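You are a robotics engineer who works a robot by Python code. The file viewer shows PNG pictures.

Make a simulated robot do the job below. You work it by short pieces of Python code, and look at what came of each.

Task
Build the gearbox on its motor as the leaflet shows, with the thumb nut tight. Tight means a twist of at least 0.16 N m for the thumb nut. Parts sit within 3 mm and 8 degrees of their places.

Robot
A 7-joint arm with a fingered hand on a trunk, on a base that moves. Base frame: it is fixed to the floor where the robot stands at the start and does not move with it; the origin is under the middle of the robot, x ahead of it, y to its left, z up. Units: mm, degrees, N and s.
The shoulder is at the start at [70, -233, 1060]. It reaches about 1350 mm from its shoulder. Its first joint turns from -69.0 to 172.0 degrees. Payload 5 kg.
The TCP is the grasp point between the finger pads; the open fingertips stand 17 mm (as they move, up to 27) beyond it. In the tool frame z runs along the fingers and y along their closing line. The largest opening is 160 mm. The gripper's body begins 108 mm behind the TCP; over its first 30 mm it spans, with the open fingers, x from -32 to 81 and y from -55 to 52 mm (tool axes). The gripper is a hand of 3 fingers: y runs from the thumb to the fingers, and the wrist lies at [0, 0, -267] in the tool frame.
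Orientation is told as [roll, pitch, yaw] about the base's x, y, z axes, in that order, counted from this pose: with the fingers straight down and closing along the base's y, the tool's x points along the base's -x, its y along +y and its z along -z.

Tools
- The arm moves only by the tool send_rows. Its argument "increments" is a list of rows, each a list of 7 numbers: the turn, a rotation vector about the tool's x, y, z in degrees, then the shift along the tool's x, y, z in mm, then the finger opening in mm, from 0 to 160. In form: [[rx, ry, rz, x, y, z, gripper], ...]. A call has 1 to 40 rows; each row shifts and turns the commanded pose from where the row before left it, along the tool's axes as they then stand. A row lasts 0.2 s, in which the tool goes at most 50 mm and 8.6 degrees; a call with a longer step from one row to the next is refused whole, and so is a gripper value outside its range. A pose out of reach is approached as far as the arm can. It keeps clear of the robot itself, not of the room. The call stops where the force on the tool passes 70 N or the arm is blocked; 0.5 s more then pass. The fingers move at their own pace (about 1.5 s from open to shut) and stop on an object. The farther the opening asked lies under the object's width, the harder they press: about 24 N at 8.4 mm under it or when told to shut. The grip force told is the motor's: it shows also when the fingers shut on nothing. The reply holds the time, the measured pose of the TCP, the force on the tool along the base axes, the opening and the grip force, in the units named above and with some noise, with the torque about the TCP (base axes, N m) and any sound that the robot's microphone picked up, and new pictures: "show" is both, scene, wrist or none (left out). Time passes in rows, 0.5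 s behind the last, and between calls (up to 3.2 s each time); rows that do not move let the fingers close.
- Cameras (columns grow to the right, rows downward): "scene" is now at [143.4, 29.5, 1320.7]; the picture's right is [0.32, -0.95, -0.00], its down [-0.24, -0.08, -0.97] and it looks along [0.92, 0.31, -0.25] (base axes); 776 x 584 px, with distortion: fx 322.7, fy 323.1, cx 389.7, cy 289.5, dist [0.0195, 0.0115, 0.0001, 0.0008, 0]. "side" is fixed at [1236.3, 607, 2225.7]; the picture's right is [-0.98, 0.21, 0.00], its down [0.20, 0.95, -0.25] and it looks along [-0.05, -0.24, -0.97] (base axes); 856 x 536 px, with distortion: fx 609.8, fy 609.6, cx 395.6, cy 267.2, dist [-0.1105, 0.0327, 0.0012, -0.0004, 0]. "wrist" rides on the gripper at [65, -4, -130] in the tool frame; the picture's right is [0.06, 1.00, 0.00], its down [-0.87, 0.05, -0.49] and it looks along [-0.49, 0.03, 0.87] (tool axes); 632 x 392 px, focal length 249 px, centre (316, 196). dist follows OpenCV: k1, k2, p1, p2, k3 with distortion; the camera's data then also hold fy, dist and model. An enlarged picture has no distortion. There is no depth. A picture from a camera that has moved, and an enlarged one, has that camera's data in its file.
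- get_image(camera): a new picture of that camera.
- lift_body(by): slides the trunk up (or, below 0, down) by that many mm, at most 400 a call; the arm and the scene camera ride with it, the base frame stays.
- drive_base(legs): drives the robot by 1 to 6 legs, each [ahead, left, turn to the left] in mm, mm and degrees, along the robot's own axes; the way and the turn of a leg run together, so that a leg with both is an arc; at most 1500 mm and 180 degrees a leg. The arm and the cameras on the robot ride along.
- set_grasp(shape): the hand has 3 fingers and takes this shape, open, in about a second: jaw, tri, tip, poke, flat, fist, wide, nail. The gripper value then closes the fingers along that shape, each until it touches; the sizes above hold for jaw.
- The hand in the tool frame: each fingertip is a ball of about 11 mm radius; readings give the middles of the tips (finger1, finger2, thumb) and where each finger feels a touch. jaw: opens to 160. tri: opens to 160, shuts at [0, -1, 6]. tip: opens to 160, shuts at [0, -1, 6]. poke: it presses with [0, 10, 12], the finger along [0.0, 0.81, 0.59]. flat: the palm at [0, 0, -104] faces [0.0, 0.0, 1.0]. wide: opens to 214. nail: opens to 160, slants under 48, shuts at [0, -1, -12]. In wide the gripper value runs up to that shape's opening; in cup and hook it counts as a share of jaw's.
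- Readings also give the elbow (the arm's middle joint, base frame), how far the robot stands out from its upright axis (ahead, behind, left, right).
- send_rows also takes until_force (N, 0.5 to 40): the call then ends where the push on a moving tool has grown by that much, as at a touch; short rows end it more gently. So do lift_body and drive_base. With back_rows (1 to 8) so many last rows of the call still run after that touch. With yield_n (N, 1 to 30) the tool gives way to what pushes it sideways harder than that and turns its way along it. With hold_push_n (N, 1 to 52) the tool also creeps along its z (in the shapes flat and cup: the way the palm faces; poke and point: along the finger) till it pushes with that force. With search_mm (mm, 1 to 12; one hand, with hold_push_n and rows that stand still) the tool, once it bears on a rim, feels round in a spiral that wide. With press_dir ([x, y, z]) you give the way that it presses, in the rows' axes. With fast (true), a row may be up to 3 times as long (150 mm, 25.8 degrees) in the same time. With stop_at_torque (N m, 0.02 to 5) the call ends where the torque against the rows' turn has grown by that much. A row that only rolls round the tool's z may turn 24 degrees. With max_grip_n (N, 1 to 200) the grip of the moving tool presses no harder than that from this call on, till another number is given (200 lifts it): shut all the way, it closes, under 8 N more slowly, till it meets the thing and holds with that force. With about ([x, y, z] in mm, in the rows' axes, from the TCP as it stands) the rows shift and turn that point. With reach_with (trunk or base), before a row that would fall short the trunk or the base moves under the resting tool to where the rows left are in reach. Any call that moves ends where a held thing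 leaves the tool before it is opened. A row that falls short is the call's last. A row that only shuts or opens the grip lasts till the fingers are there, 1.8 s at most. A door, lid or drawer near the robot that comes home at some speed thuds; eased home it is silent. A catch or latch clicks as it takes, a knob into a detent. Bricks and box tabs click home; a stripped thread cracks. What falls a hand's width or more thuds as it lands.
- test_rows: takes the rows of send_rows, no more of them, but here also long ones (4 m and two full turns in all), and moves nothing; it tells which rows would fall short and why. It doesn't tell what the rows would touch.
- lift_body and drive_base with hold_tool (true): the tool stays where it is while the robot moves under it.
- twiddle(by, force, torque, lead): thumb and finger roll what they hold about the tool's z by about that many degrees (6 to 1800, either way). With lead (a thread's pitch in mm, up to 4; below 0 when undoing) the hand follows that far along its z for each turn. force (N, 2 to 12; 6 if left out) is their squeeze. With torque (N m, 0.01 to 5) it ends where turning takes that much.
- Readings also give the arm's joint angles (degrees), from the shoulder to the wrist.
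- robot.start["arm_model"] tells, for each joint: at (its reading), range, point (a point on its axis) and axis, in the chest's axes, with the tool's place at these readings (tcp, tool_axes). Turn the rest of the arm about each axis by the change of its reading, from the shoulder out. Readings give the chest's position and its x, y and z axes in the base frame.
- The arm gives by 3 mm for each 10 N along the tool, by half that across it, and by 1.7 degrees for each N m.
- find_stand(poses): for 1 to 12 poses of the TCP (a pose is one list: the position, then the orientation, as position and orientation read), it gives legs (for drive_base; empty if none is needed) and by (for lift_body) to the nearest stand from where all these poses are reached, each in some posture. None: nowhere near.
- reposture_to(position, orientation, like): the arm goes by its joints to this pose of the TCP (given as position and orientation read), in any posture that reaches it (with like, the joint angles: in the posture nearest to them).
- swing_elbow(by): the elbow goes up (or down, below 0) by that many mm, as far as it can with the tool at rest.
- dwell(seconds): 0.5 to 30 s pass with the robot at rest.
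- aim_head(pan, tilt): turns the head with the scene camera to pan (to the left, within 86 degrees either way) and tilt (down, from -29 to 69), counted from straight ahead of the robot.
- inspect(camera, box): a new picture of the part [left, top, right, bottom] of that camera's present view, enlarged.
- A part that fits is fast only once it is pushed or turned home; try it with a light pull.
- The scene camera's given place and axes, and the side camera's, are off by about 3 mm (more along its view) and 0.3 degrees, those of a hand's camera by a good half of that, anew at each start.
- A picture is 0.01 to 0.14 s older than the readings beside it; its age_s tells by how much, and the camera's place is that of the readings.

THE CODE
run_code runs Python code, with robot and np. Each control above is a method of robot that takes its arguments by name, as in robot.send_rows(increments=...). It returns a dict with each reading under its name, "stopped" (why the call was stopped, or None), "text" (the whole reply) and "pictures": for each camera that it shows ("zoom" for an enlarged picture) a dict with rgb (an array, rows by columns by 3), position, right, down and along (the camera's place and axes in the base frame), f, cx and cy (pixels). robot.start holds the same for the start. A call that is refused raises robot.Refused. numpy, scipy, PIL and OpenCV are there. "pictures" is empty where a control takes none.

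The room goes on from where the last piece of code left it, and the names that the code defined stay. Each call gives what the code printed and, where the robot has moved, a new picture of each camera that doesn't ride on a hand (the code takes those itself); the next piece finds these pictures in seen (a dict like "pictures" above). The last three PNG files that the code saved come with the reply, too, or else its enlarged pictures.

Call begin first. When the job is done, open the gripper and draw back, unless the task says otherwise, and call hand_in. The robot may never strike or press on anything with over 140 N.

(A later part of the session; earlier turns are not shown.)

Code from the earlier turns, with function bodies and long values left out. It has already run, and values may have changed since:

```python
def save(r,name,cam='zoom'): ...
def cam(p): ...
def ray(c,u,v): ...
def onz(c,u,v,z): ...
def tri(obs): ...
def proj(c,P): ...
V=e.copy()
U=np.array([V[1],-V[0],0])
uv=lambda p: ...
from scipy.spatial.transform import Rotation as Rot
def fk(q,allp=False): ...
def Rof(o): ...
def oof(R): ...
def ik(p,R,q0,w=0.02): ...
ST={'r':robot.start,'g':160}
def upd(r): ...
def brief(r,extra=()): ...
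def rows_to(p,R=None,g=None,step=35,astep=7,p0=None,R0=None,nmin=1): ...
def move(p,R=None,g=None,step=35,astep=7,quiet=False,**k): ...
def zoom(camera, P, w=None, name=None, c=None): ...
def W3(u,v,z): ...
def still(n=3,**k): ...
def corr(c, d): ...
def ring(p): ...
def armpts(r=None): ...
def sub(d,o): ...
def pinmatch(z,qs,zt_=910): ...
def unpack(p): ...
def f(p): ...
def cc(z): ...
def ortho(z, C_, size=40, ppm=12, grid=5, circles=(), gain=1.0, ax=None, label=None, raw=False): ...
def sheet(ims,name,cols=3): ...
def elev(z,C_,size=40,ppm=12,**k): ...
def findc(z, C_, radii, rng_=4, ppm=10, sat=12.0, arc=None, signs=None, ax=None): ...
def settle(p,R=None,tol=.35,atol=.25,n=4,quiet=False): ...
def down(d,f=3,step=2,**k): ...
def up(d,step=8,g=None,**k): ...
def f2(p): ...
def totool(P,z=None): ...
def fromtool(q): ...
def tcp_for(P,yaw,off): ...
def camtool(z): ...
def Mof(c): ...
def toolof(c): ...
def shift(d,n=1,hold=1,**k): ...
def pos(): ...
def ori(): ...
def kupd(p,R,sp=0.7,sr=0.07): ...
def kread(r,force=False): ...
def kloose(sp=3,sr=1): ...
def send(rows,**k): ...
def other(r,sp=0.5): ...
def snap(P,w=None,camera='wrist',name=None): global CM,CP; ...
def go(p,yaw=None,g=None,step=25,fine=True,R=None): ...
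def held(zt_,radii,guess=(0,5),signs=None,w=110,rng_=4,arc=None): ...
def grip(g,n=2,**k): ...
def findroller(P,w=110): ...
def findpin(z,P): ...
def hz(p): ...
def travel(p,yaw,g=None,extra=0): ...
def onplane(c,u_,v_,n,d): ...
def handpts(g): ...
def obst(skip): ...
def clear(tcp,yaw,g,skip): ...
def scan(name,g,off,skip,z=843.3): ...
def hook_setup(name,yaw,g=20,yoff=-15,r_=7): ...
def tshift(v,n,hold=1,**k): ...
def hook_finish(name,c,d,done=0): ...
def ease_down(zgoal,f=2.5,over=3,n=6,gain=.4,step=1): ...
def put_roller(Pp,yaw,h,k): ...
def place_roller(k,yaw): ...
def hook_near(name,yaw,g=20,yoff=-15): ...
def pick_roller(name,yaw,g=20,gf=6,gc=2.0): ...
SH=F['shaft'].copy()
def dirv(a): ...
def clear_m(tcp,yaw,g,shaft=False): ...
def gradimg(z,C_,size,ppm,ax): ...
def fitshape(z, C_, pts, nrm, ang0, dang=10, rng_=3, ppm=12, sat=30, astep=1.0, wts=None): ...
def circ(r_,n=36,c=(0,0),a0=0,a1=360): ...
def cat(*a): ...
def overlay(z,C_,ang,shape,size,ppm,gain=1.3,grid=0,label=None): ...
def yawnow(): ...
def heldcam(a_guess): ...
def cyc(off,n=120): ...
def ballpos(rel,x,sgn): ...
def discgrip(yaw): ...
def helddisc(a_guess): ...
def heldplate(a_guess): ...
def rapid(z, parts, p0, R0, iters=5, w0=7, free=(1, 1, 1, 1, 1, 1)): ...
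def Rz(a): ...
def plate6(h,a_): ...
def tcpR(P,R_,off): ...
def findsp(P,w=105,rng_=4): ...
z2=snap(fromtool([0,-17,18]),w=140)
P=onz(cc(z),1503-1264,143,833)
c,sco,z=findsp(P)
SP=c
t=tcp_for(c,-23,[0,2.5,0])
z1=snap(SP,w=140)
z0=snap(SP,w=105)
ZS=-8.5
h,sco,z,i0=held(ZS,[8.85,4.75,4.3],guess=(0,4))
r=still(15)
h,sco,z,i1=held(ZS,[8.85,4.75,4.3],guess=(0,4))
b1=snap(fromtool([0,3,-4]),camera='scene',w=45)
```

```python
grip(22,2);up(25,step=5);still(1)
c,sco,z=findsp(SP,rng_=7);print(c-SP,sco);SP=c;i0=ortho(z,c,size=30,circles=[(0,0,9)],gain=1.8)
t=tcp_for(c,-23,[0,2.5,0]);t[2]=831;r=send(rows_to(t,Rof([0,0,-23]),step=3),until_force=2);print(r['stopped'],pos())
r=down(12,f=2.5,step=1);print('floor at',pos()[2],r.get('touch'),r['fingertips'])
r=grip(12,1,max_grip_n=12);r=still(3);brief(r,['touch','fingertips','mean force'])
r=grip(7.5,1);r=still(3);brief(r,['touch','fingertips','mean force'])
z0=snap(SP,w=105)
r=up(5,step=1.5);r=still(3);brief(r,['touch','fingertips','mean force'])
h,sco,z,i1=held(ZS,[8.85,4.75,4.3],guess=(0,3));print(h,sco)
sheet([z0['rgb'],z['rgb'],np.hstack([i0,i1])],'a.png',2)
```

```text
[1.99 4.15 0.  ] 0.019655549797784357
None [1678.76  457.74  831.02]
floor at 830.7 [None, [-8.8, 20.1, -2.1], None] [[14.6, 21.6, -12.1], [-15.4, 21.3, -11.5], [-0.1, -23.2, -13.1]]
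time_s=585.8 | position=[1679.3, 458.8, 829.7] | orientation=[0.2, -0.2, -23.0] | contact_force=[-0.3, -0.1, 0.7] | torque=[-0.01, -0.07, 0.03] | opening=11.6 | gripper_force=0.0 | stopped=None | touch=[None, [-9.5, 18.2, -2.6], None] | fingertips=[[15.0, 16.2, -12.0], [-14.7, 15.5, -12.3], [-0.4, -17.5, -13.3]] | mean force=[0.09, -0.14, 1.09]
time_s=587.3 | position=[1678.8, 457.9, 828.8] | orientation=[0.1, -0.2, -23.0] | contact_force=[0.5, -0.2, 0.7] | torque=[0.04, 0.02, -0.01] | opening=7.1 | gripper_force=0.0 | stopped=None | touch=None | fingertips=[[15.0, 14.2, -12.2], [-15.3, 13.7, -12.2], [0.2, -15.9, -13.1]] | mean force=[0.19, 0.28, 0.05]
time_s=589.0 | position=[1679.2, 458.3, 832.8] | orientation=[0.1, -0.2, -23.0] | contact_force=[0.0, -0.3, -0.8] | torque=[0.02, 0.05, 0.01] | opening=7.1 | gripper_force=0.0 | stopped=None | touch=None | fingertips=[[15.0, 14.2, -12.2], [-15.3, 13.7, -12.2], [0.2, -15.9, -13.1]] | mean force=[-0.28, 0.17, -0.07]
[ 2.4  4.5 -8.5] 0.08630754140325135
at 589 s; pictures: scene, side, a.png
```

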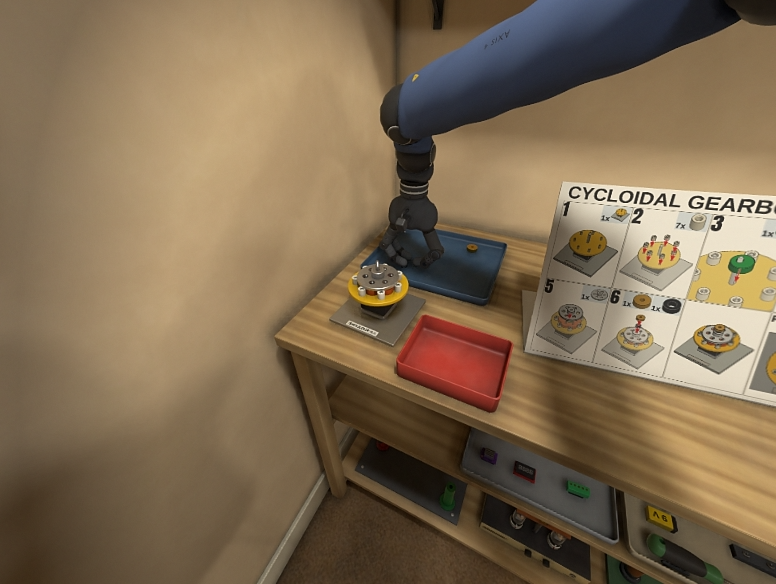

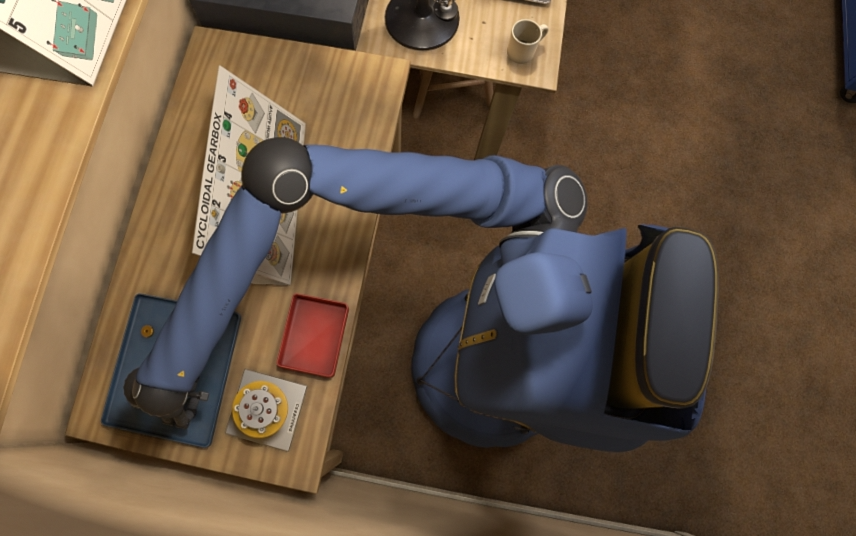

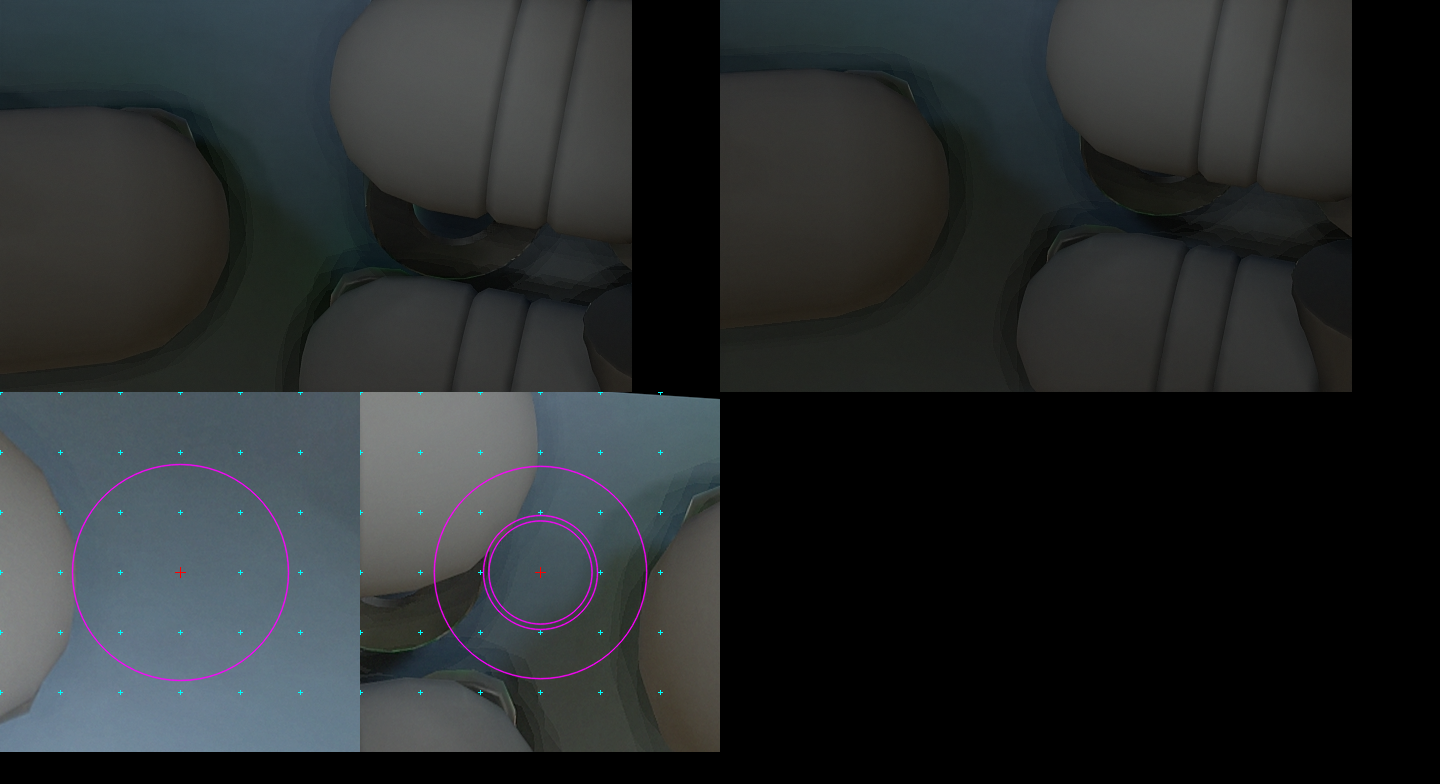

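```python
P=fromtool([0,17,0]);P[2]=833
up(25,step=5);go(tcp_for(P,-23,[25,-6,30]),-23,g=26)
c,sco,z=findsp(P,w=130,rng_=7);print(c-P,sco,uv(c));i0=ortho(z,c,size=40,circles=[(0,0,9)],gain=1.8)
sheet([i0],'a.png')
assert sco>.3
SP=c
t=tcp_for(c,-23,[0,2.5,0]);t[2]=845;go(t,-23,g=24);t[2]=829;r=send(rows_to(t,Rof([0,0,-23]),step=3),until_force=2);print(r['stopped'],pos());assert not r['stopped']
r=down(10,f=2.5,step=1);print('floor at',pos()[2],r.get('touch'),r['fingertips']);assert pos()[2]<826
r=grip(12,1,max_grip_n=12);r=still(3);brief(r,['touch','fingertips','mean force'])
r=grip(7.5,1);r=still(3);brief(r,['touch','fingertips','mean force'])
z0=snap(SP,w=105)
r=up(5,step=1.5);r=still(3);brief(r,['touch','fingertips','mean force'])
h,sco,z,i1=held(ZS,[8.85,4.75,4.3],guess=(0,3));print(h,sco)
sheet([z0['rgb'],z['rgb'],i0,i1],'a.png',2)
```

```text
[0.9  1.35 0.  ] 0.46849488099442205 [1365.04 1097.99  833.  ]
None [1685.16  472.67  828.81]
floor at 822.6 [[17.5, 20.4, -1.6], [-13.1, 18.4, -1.2], None] [[15.0, 22.2, -12.2], [-15.0, 22.3, -12.4], [-0.1, -24.0, -13.2]]
time_s=598.4 | position=[1686.2, 471.8, 822.7] | orientation=[-0.4, -0.2, -22.7] | contact_force=[0.7, 0.4, 0.6] | torque=[0.0, 0.0, 0.03] | opening=11.0 | gripper_force=0.0 | stopped=stopped in row 1: the held thing left the tool; the commanded pose is now the measured one | touch=[None, None, [0.0, -17.9, -0.4]] | fingertips=[[15.2, 17.2, -11.3], [-15.7, 16.0, -12.1], [0.0, -17.6, -11.9]] | mean force=[0.17, 0.06, -0.01]
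time_s=600.1 | position=[1685.1, 473.5, 824.2] | orientation=[-0.4, -0.2, -22.7] | contact_force=[0.2, -0.1, 1.5] | torque=[0.04, -0.01, -0.02] | opening=6.7 | gripper_force=0.9 | stopped=None | touch=[[7.5, 10.0, -9.2], [-8.1, 9.7, -8.7], [-1.2, -4.2, -9.1]] | fingertips=[[15.1, 14.1, -11.5], [-14.9, 14.7, -12.6], [0.2, -13.7, -14.1]] | mean force=[0.54, 0.12, 2.02]
time_s=602.2 | position=[1685.1, 472.6, 826.3] | orientation=[-0.4, -0.2, -22.7] | contact_force=[-0.8, -0.3, 0.5] | torque=[0.01, -0.03, 0.02] | opening=7.4 | gripper_force=0.0 | stopped=None | touch=None | fingertips=[[15.1, 14.1, -11.5], [-15.1, 13.9, -10.8], [0.2, -15.5, -13.9]] | mean force=[0.22, 0.07, -0.3]
[ 0.9  4.2 -8.5] 0.4336685156849096
at 602 s; pictures: scene, side, a.png
```

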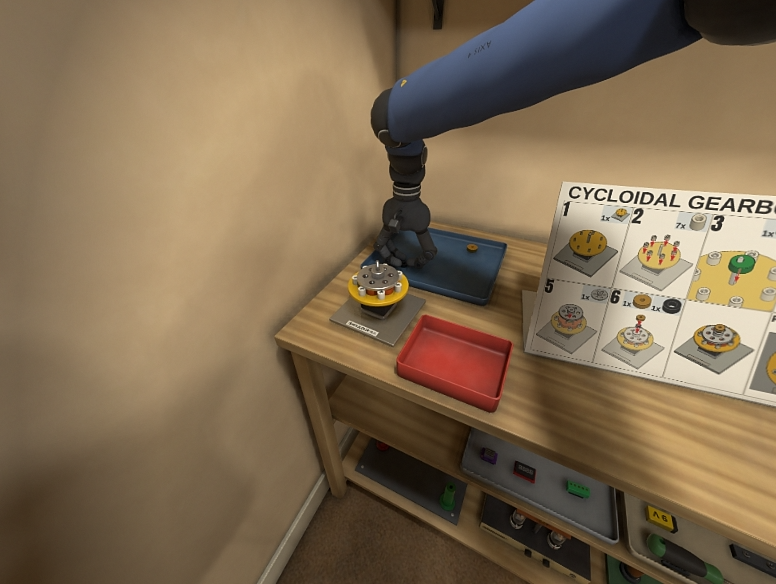

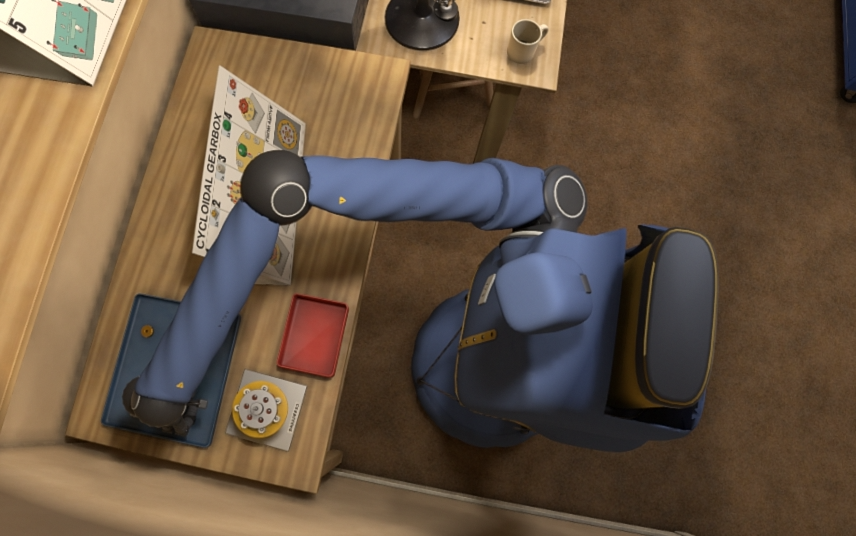

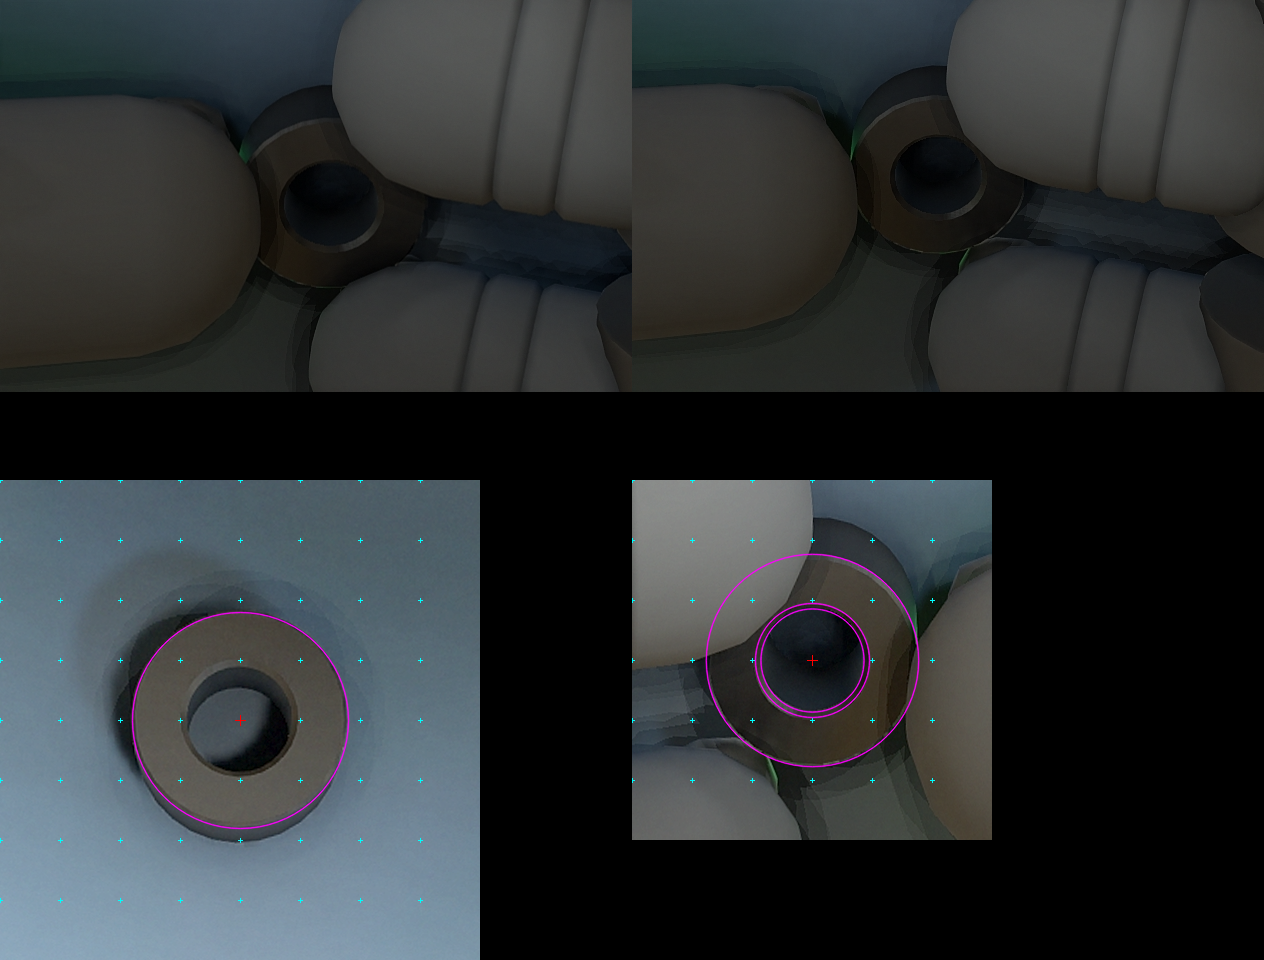

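```python
grip(14,2)
c,sco,z=findsp(fromtool([0,4,-4])*[1,1,0]+[0,0,832]);print(totool(c),sco)
t=tcp_for(c,-23,[0,3.5,0]);t[2]=827;go(t,-23)
r=down(8,f=2.5,step=.8);print('floor at',pos()[2],r.get('touch'))
r=grip(5,1);print(r['stopped']);r=still(3);brief(r,['touch','fingertips','mean force'])
h,sco,z0,i0=held(ZS,[8.85,4.75,4.3],guess=(0,3));print(h,sco)
r=up(6,step=2);r=still(3);brief(r,['touch','fingertips','mean force'])
h,sco,z,i1=held(ZS,[8.85,4.75,4.3],guess=(0,3));print(h,sco)
sheet([z0['rgb'],z['rgb'],i0,i1],'a.png',2)
```

```text
[-0.41  4.19 -5.77] 0.4278204914978258
floor at 822.3 [None, [-16.0, 17.4, -1.2], [0.4, -18.2, -2.3]]
None
time_s=608.3 | position=[1687.1, 473.2, 822.6] | orientation=[0.2, 0.0, -23.1] | contact_force=[-0.9, -0.2, 3.9] | torque=[0.02, 0.0, -0.05] | opening=5.0 | gripper_force=1.3 | stopped=None | touch=[[8.7, 8.6, -8.0], [-7.3, 8.6, -7.9], [-0.5, -4.4, -8.2]] | fingertips=[[15.7, 12.2, -12.6], [-14.6, 12.4, -11.9], [-0.1, -13.6, -14.5]] | mean force=[0.07, 0.2, 3.66]
[-0.6  4.6 -8.5] 0.326482325840123
time_s=610.2 | position=[1685.3, 473.2, 827.7] | orientation=[0.2, 0.1, -23.1] | contact_force=[0.0, 0.2, 1.0] | torque=[0.01, -0.02, 0.04] | opening=4.7 | gripper_force=0.1 | stopped=None | touch=None | fingertips=[[14.5, 13.6, -11.9], [-14.6, 12.4, -11.3], [-0.4, -14.0, -13.2]] | mean force=[-0.22, 0.17, 0.17]
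[ 1.5  4.8 -8.5] 0.3654736081674522
at 610 s; pictures: scene, side, a.png
```

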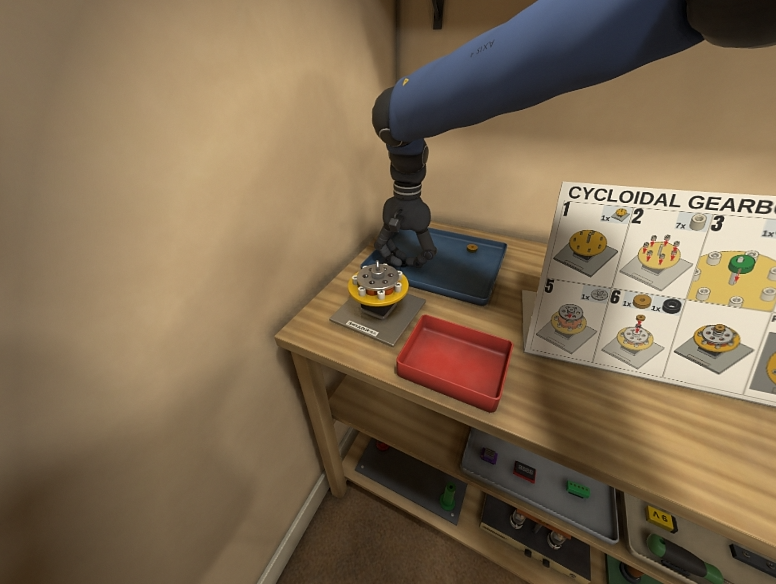

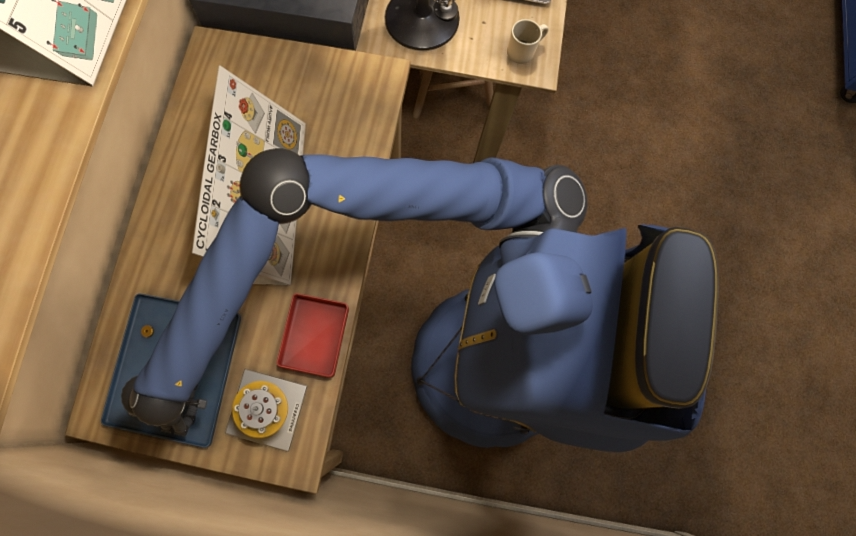

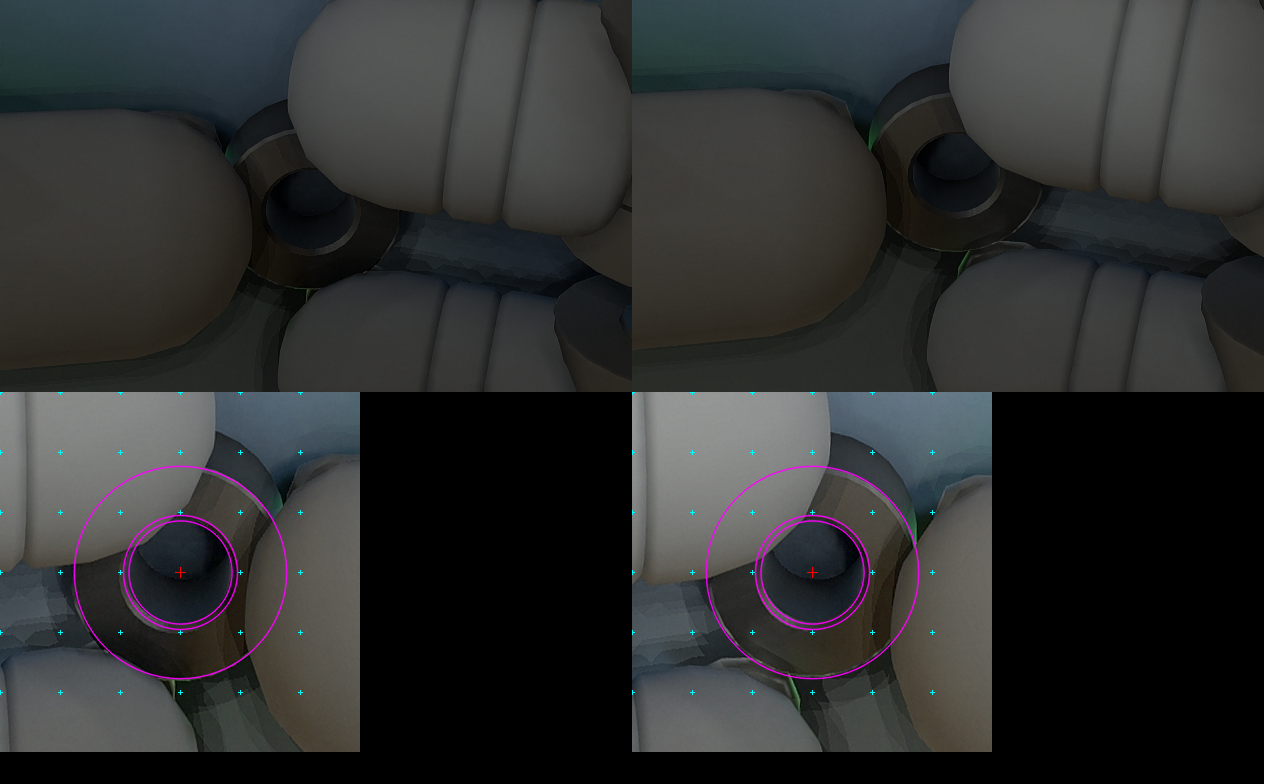

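```python
def sp_setup(xoff=0,yoff=3.5,g=16,roll=1.0,yaw=-23):
    grip(g,2)
    R_=Rot.from_rotvec(dirv(yaw)*np.radians(roll)).as_matrix()@Rof([0,0,yaw])
    go([*pos()[:2],846],R=R_,step=5,fine=False)
    P=SPs[0];go(tcpR(P,R_,[22,-3,16]),R=R_)
    c,sco,z=findsp(P,w=130,rng_=7);print('spacer',c-P,round(sco,2));assert sco>.25
    SPs[0]=c
    t=tcpR(c,R_,[xoff,yoff,-6]);t[2]=845;go(t,R=R_,g=g);t[2]=828;r=send(rows_to(t,R_,step=3),until_force=2);assert not r['stopped'],r['text']
    r=down(9,f=2.5,step=.8);print('floor at',pos()[2],r.get('touch'));assert pos()[2]<825.5
SPs=[c.copy()];SPs[0][2]=832.8
sp_setup()
r=send([[0,0,0,0,0,0,16]]*6,hold_push_n=7);brief(r,['touch','fingertips'])
r=send([[0,0,0,0,0,0,5.5]]*6,hold_push_n=7);brief(r,['touch','fingertips','mean force'])
h,sco,z0,i0=held(ZS,[8.85,4.75,4.3],guess=(0,3));print(h,sco)
for i in range(5):
    r=up(1.2,step=1.2);r=still(2);print(r['opening'],r['gripper_force'],r['mean force'],r.get('touch'))
h,sco,z,i1=held(ZS,[8.85,4.75,4.3],guess=(0,3));print(h,sco)
sheet([z0['rgb'],z['rgb'],i0,i1],'a.png',2)
```

```text
spacer [1.26 0.66 0.  ] 0.46
floor at 823.0 [None, None, [0.4, -19.8, -0.8]]
time_s=620.8 | position=[1687.1, 473.4, 822.1] | orientation=[1.2, 0.0, -23.1] | contact_force=[0.4, -1.1, 7.6] | torque=[-0.16, 0.06, 0.03] | opening=17.1 | gripper_force=0.1 | stopped=None | touch=[None, [-14.5, 15.9, -0.6], [-0.4, -19.8, -1.8]] | fingertips=[[14.5, 19.4, -11.8], [-14.1, 19.3, -11.8], [-0.4, -20.0, -13.9]]
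time_s=622.5 | position=[1686.9, 474.1, 820.6] | orientation=[1.4, -0.1, -23.1] | contact_force=[0.1, -0.2, 8.4] | torque=[0.0, -0.02, -0.01] | opening=6.5 | gripper_force=4.4 | stopped=None | touch=[[10.7, 7.1, -7.4], [-10.9, 9.2, -8.1], [-0.5, -7.4, -8.6]] | fingertips=[[15.2, 12.5, -12.8], [-13.6, 12.1, -12.3], [-0.3, -14.0, -14.9]] | mean force=[-0.48, -0.7, 6.12]
[-1.8  4.4 -8.5] 0.3140454785016654
6.7 4.3 [0.32, 0.19, 5.16] [[9.3, 9.3, -7.7], [-11.1, 9.5, -6.2], [-1.2, -8.6, -6.5]]
5.8 1.1 [-0.52, 0.35, 3.84] [[9.3, 8.5, -8.1], [-8.9, 7.8, -7.6], [-0.6, -9.0, -7.0]]
6.5 4.4 [0.35, -0.49, 3.41] [[10.2, 8.6, -6.4], [-9.2, 8.8, -8.7], [-0.9, -8.9, -7.2]]
5.8 1.3 [-0.25, -0.21, 0.47] [[6.9, 8.2, -9.0], [-8.6, 6.9, -9.1], [-0.8, -6.3, -9.0]]
5.2 0.8 [-0.36, 0.4, -0.16] [[7.5, 7.8, -8.0], [-7.9, 6.9, -9.1], [-0.5, -5.8, -7.3]]
[-0.6  3.4 -8.5] 0.3522037803129646
at 629 s; pictures: scene, side, a.png
```

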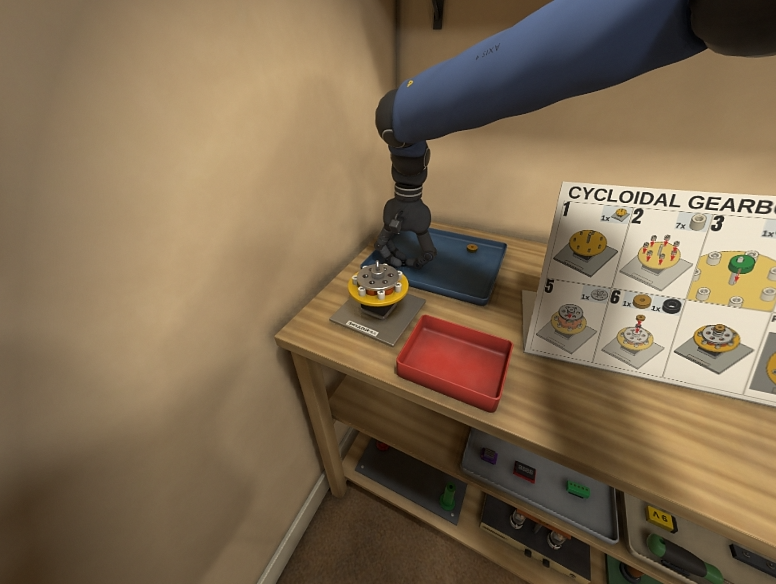

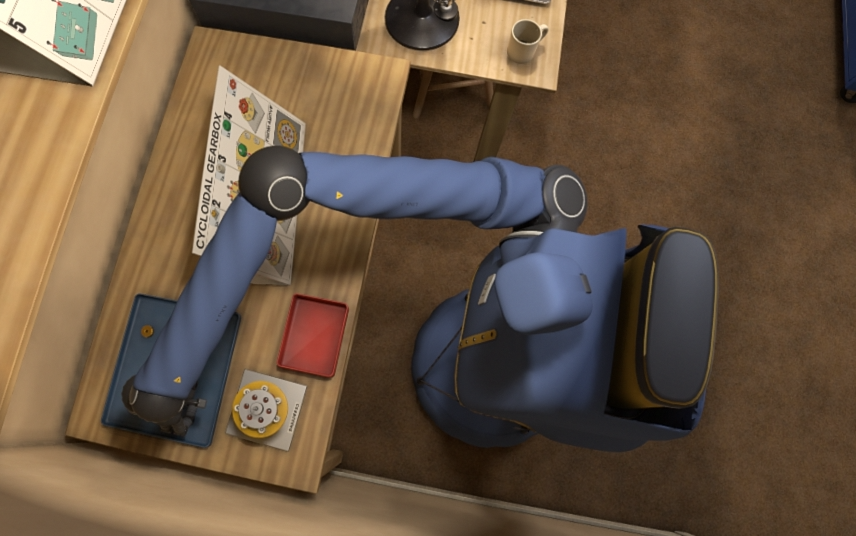

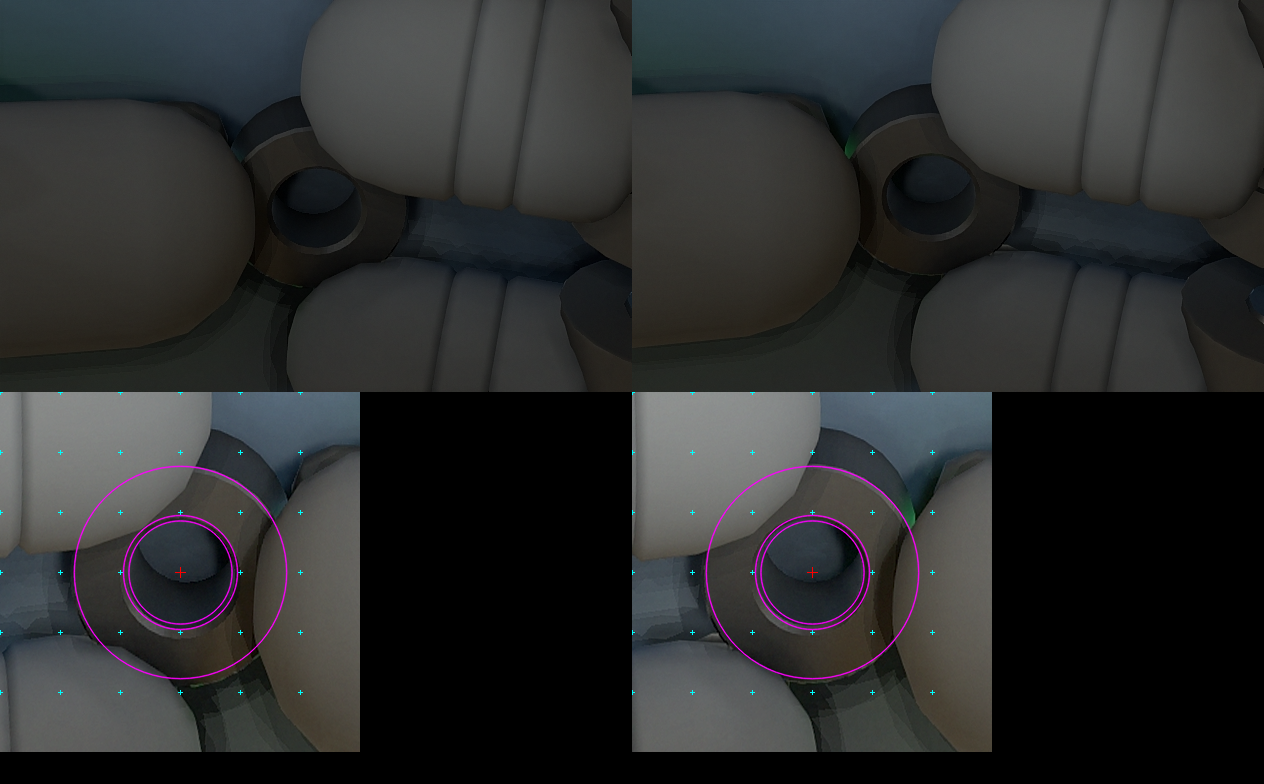

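```python
for i in range(3):
    r=up(1.5,step=1.5);r=still(2);print(pos()[2],r['opening'],r['gripper_force'],r['mean force'],r.get('touch'))
    h,sco,z,i1=held(ZS,[8.85,4.75,4.3],guess=(0,3));print(h,sco)
b1=snap(fromtool([0,3,-4]),camera='scene',w=45)
sheet([z['rgb'],b1['rgb']],'a.png',2)
```

```text
826.9956526754131 5.2 0.4 [0.02, 0.0, -0.13] [[6.9, 7.5, -8.0], [-7.8, 6.9, -9.0], [-1.4, -6.2, -8.0]]
[-0.6  3.4 -8.5] 0.3564001090754736
828.2950245661239 5.2 0.7 [-0.12, 0.01, 0.08] [[7.2, 8.3, -7.4], [-8.3, 7.0, -9.2], [-1.5, -5.5, -7.7]]
[-0.6  3.4 -8.5] 0.3531070398029821
829.5624461336733 5.2 0.2 [0.09, -0.16, -0.09] [[7.3, 8.5, -7.9], [-8.0, 6.5, -9.2], [-0.7, -5.4, -7.8]]
[-0.6  3.4 -8.5] 0.340792449167813
at 632 s; pictures: scene, side, a.png
```

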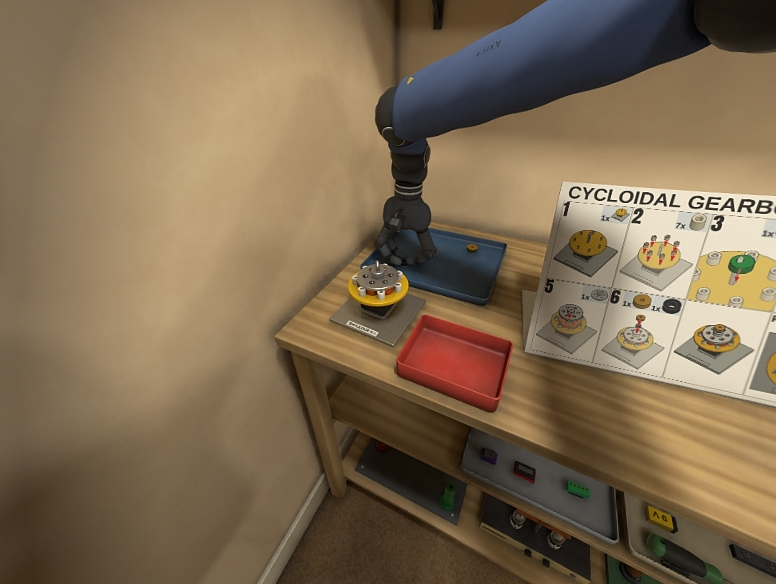

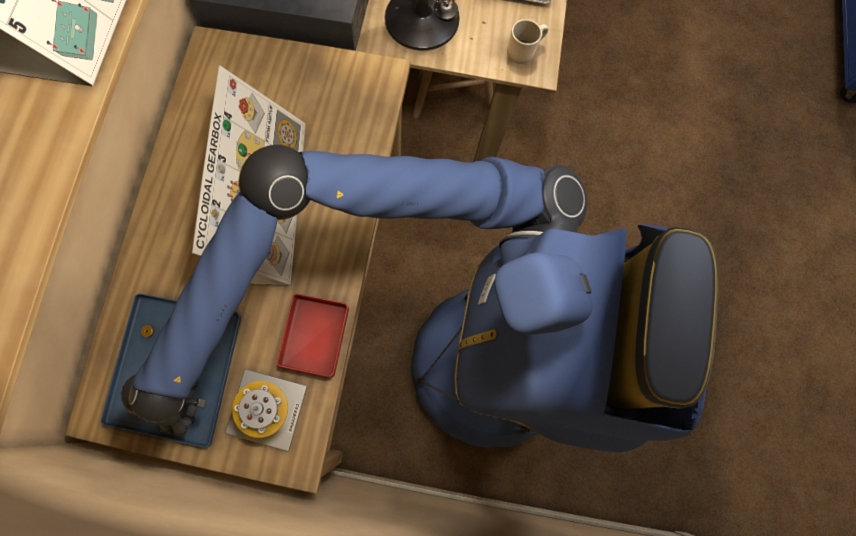

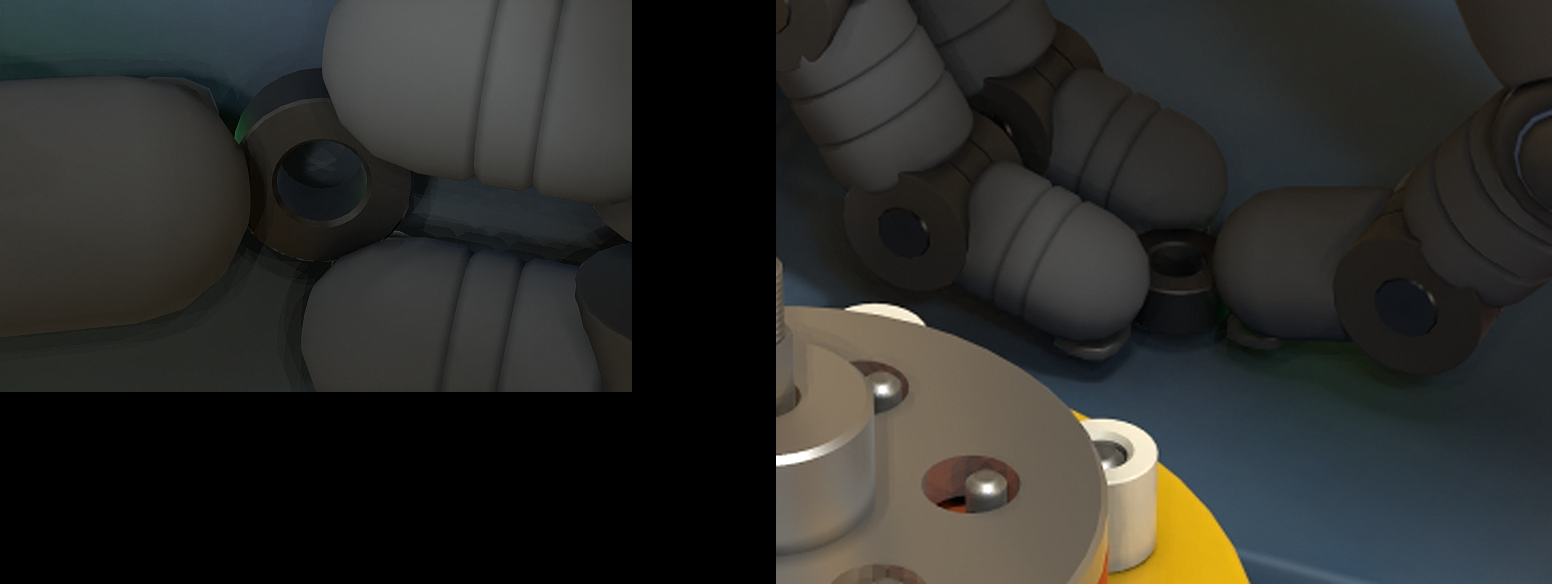

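```python
g=ST['g']
r=send([[0,0,0,0,0,-10,g],[0,0,0,0,0,10,g],[0,0,0,0,0,0,g],[0,0,0,12,0,0,g],[0,0,0,-12,0,0,g],[0,0,0,0,-12,0,g],[0,0,0,0,12,0,g],[0,0,0,0,0,-10,g],[0,0,0,0,0,10,g]]);print(r['stopped'])
r=still(10);print(r['opening'],r['gripper_force'],r.get('touch'))
h,sco,z,i1=held(ZS,[8.85,4.75,4.3],guess=(0,3));print(h,sco)
SPP=[(circ(8.8,60),0),(circ(4.75,30),0),(circ(4.3,30),-7.6),(circ(8.95,60),-7.7)]
p,R,n,N=rapid(z,SPP,fromtool(h),np.eye(3));print(totool(p),np.degrees(R[:2,2]),n,N)
R_=ori();sheet([ortho(z,fromtool(h),size=26,ppm=24,grid=2,ax=(-R_[:,1],-R_[:,0]),gain=2.5)],'a.png')
```

```text
None
5.2 0.5 [[6.9, 7.5, -8.1], [-8.1, 6.4, -9.3], [-1.1, -5.8, -8.0]]
[-0.6  3.4 -8.5] 0.33405983865065486
[-0.07  3.37 -9.83] [-3.34 -1.32] 57 180
at 636 s; pictures: scene, side, a.png
```

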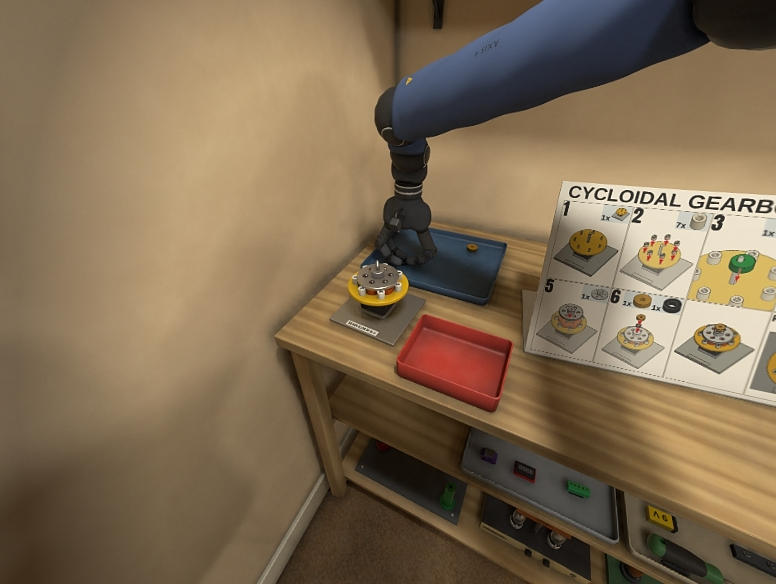

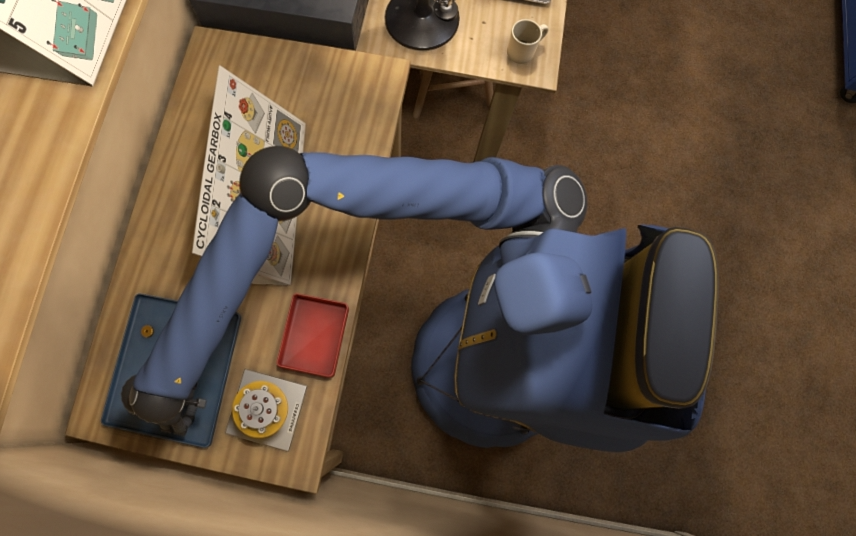

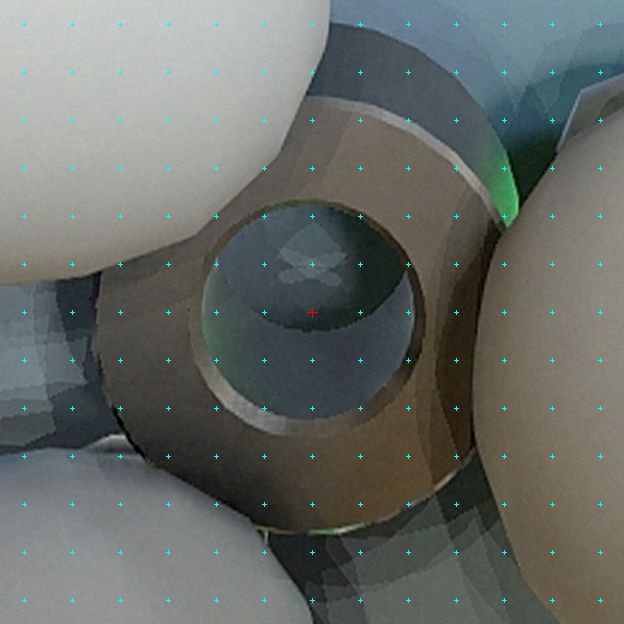

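```python
RS=ori()
t1=tcpR(SH,RS,[26,-8,12])
p0=pos()
go([p0[0],p0[1],900],R=RS,step=8,fine=False)
go(W3(1310,1085,965),R=RS,step=10,fine=False)
print(ST['r'].get('touch'))
go(t1,R=RS,step=10);print(ST['r'].get('touch'))
h,sco,z,i1=held(-9.2,[8.85,4.75,4.3],guess=(0,3));print(h,sco)
z2=snap(SH,w=90);cs,s2_=findpin(z2,SH);print('shaft',cs-SH,s2_)
i2=ortho(z2,cs-[0,0,1.2],size=18,ppm=20,grid=0,circles=[(0,0,3)],gain=1.4)
sheet([i1,i2],'a.png')
assert sco>.2 and s2_>.3
hb=np.array([h[0]-.2,h[1]-.1,-1.3])
go(tcpR(cs+[0,0,7],RS,hb),R=RS,step=6);go(tcpR(cs+[0,0,2.5],RS,hb),R=RS)
z0=pos()[2]
r=down(23,f=1.8,step=.8);print('went down',z0-pos()[2],pos()[2],r['stopped']);r=still(3);print(r['mean force'],r.get('touch'))
z=snap(fromtool([0,3,-9]),w=105);b1=snap(SH-[0,0,12],camera='scene',w=50)
sheet([z['rgb'],b1['rgb'],i1,i2],'a.png',2)
```

```text
[[7.2, 8.0, -7.6], [-7.6, 6.5, -7.5], [-1.2, -6.2, -7.7]]
[[6.7, 8.6, -8.3], [-8.2, 7.5, -8.1], [-1.4, -5.8, -7.9]]
[-0.2  3.5 -9.2] 0.39888222996592326
shaft [-0.36  1.06  0.  ] 0.5112560212435507
went down 19.86059793872255 932.2 stopped in row 27: the force on the tool changed by as much as was asked; the commanded pose now lies on the row's line, as far along as the tool got
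[1.44, -0.81, 0.53] [None, [-9.3, 5.8, -4.1], [-1.8, -6.3, -6.8]]
at 653 s; pictures: scene, side, a.png
```

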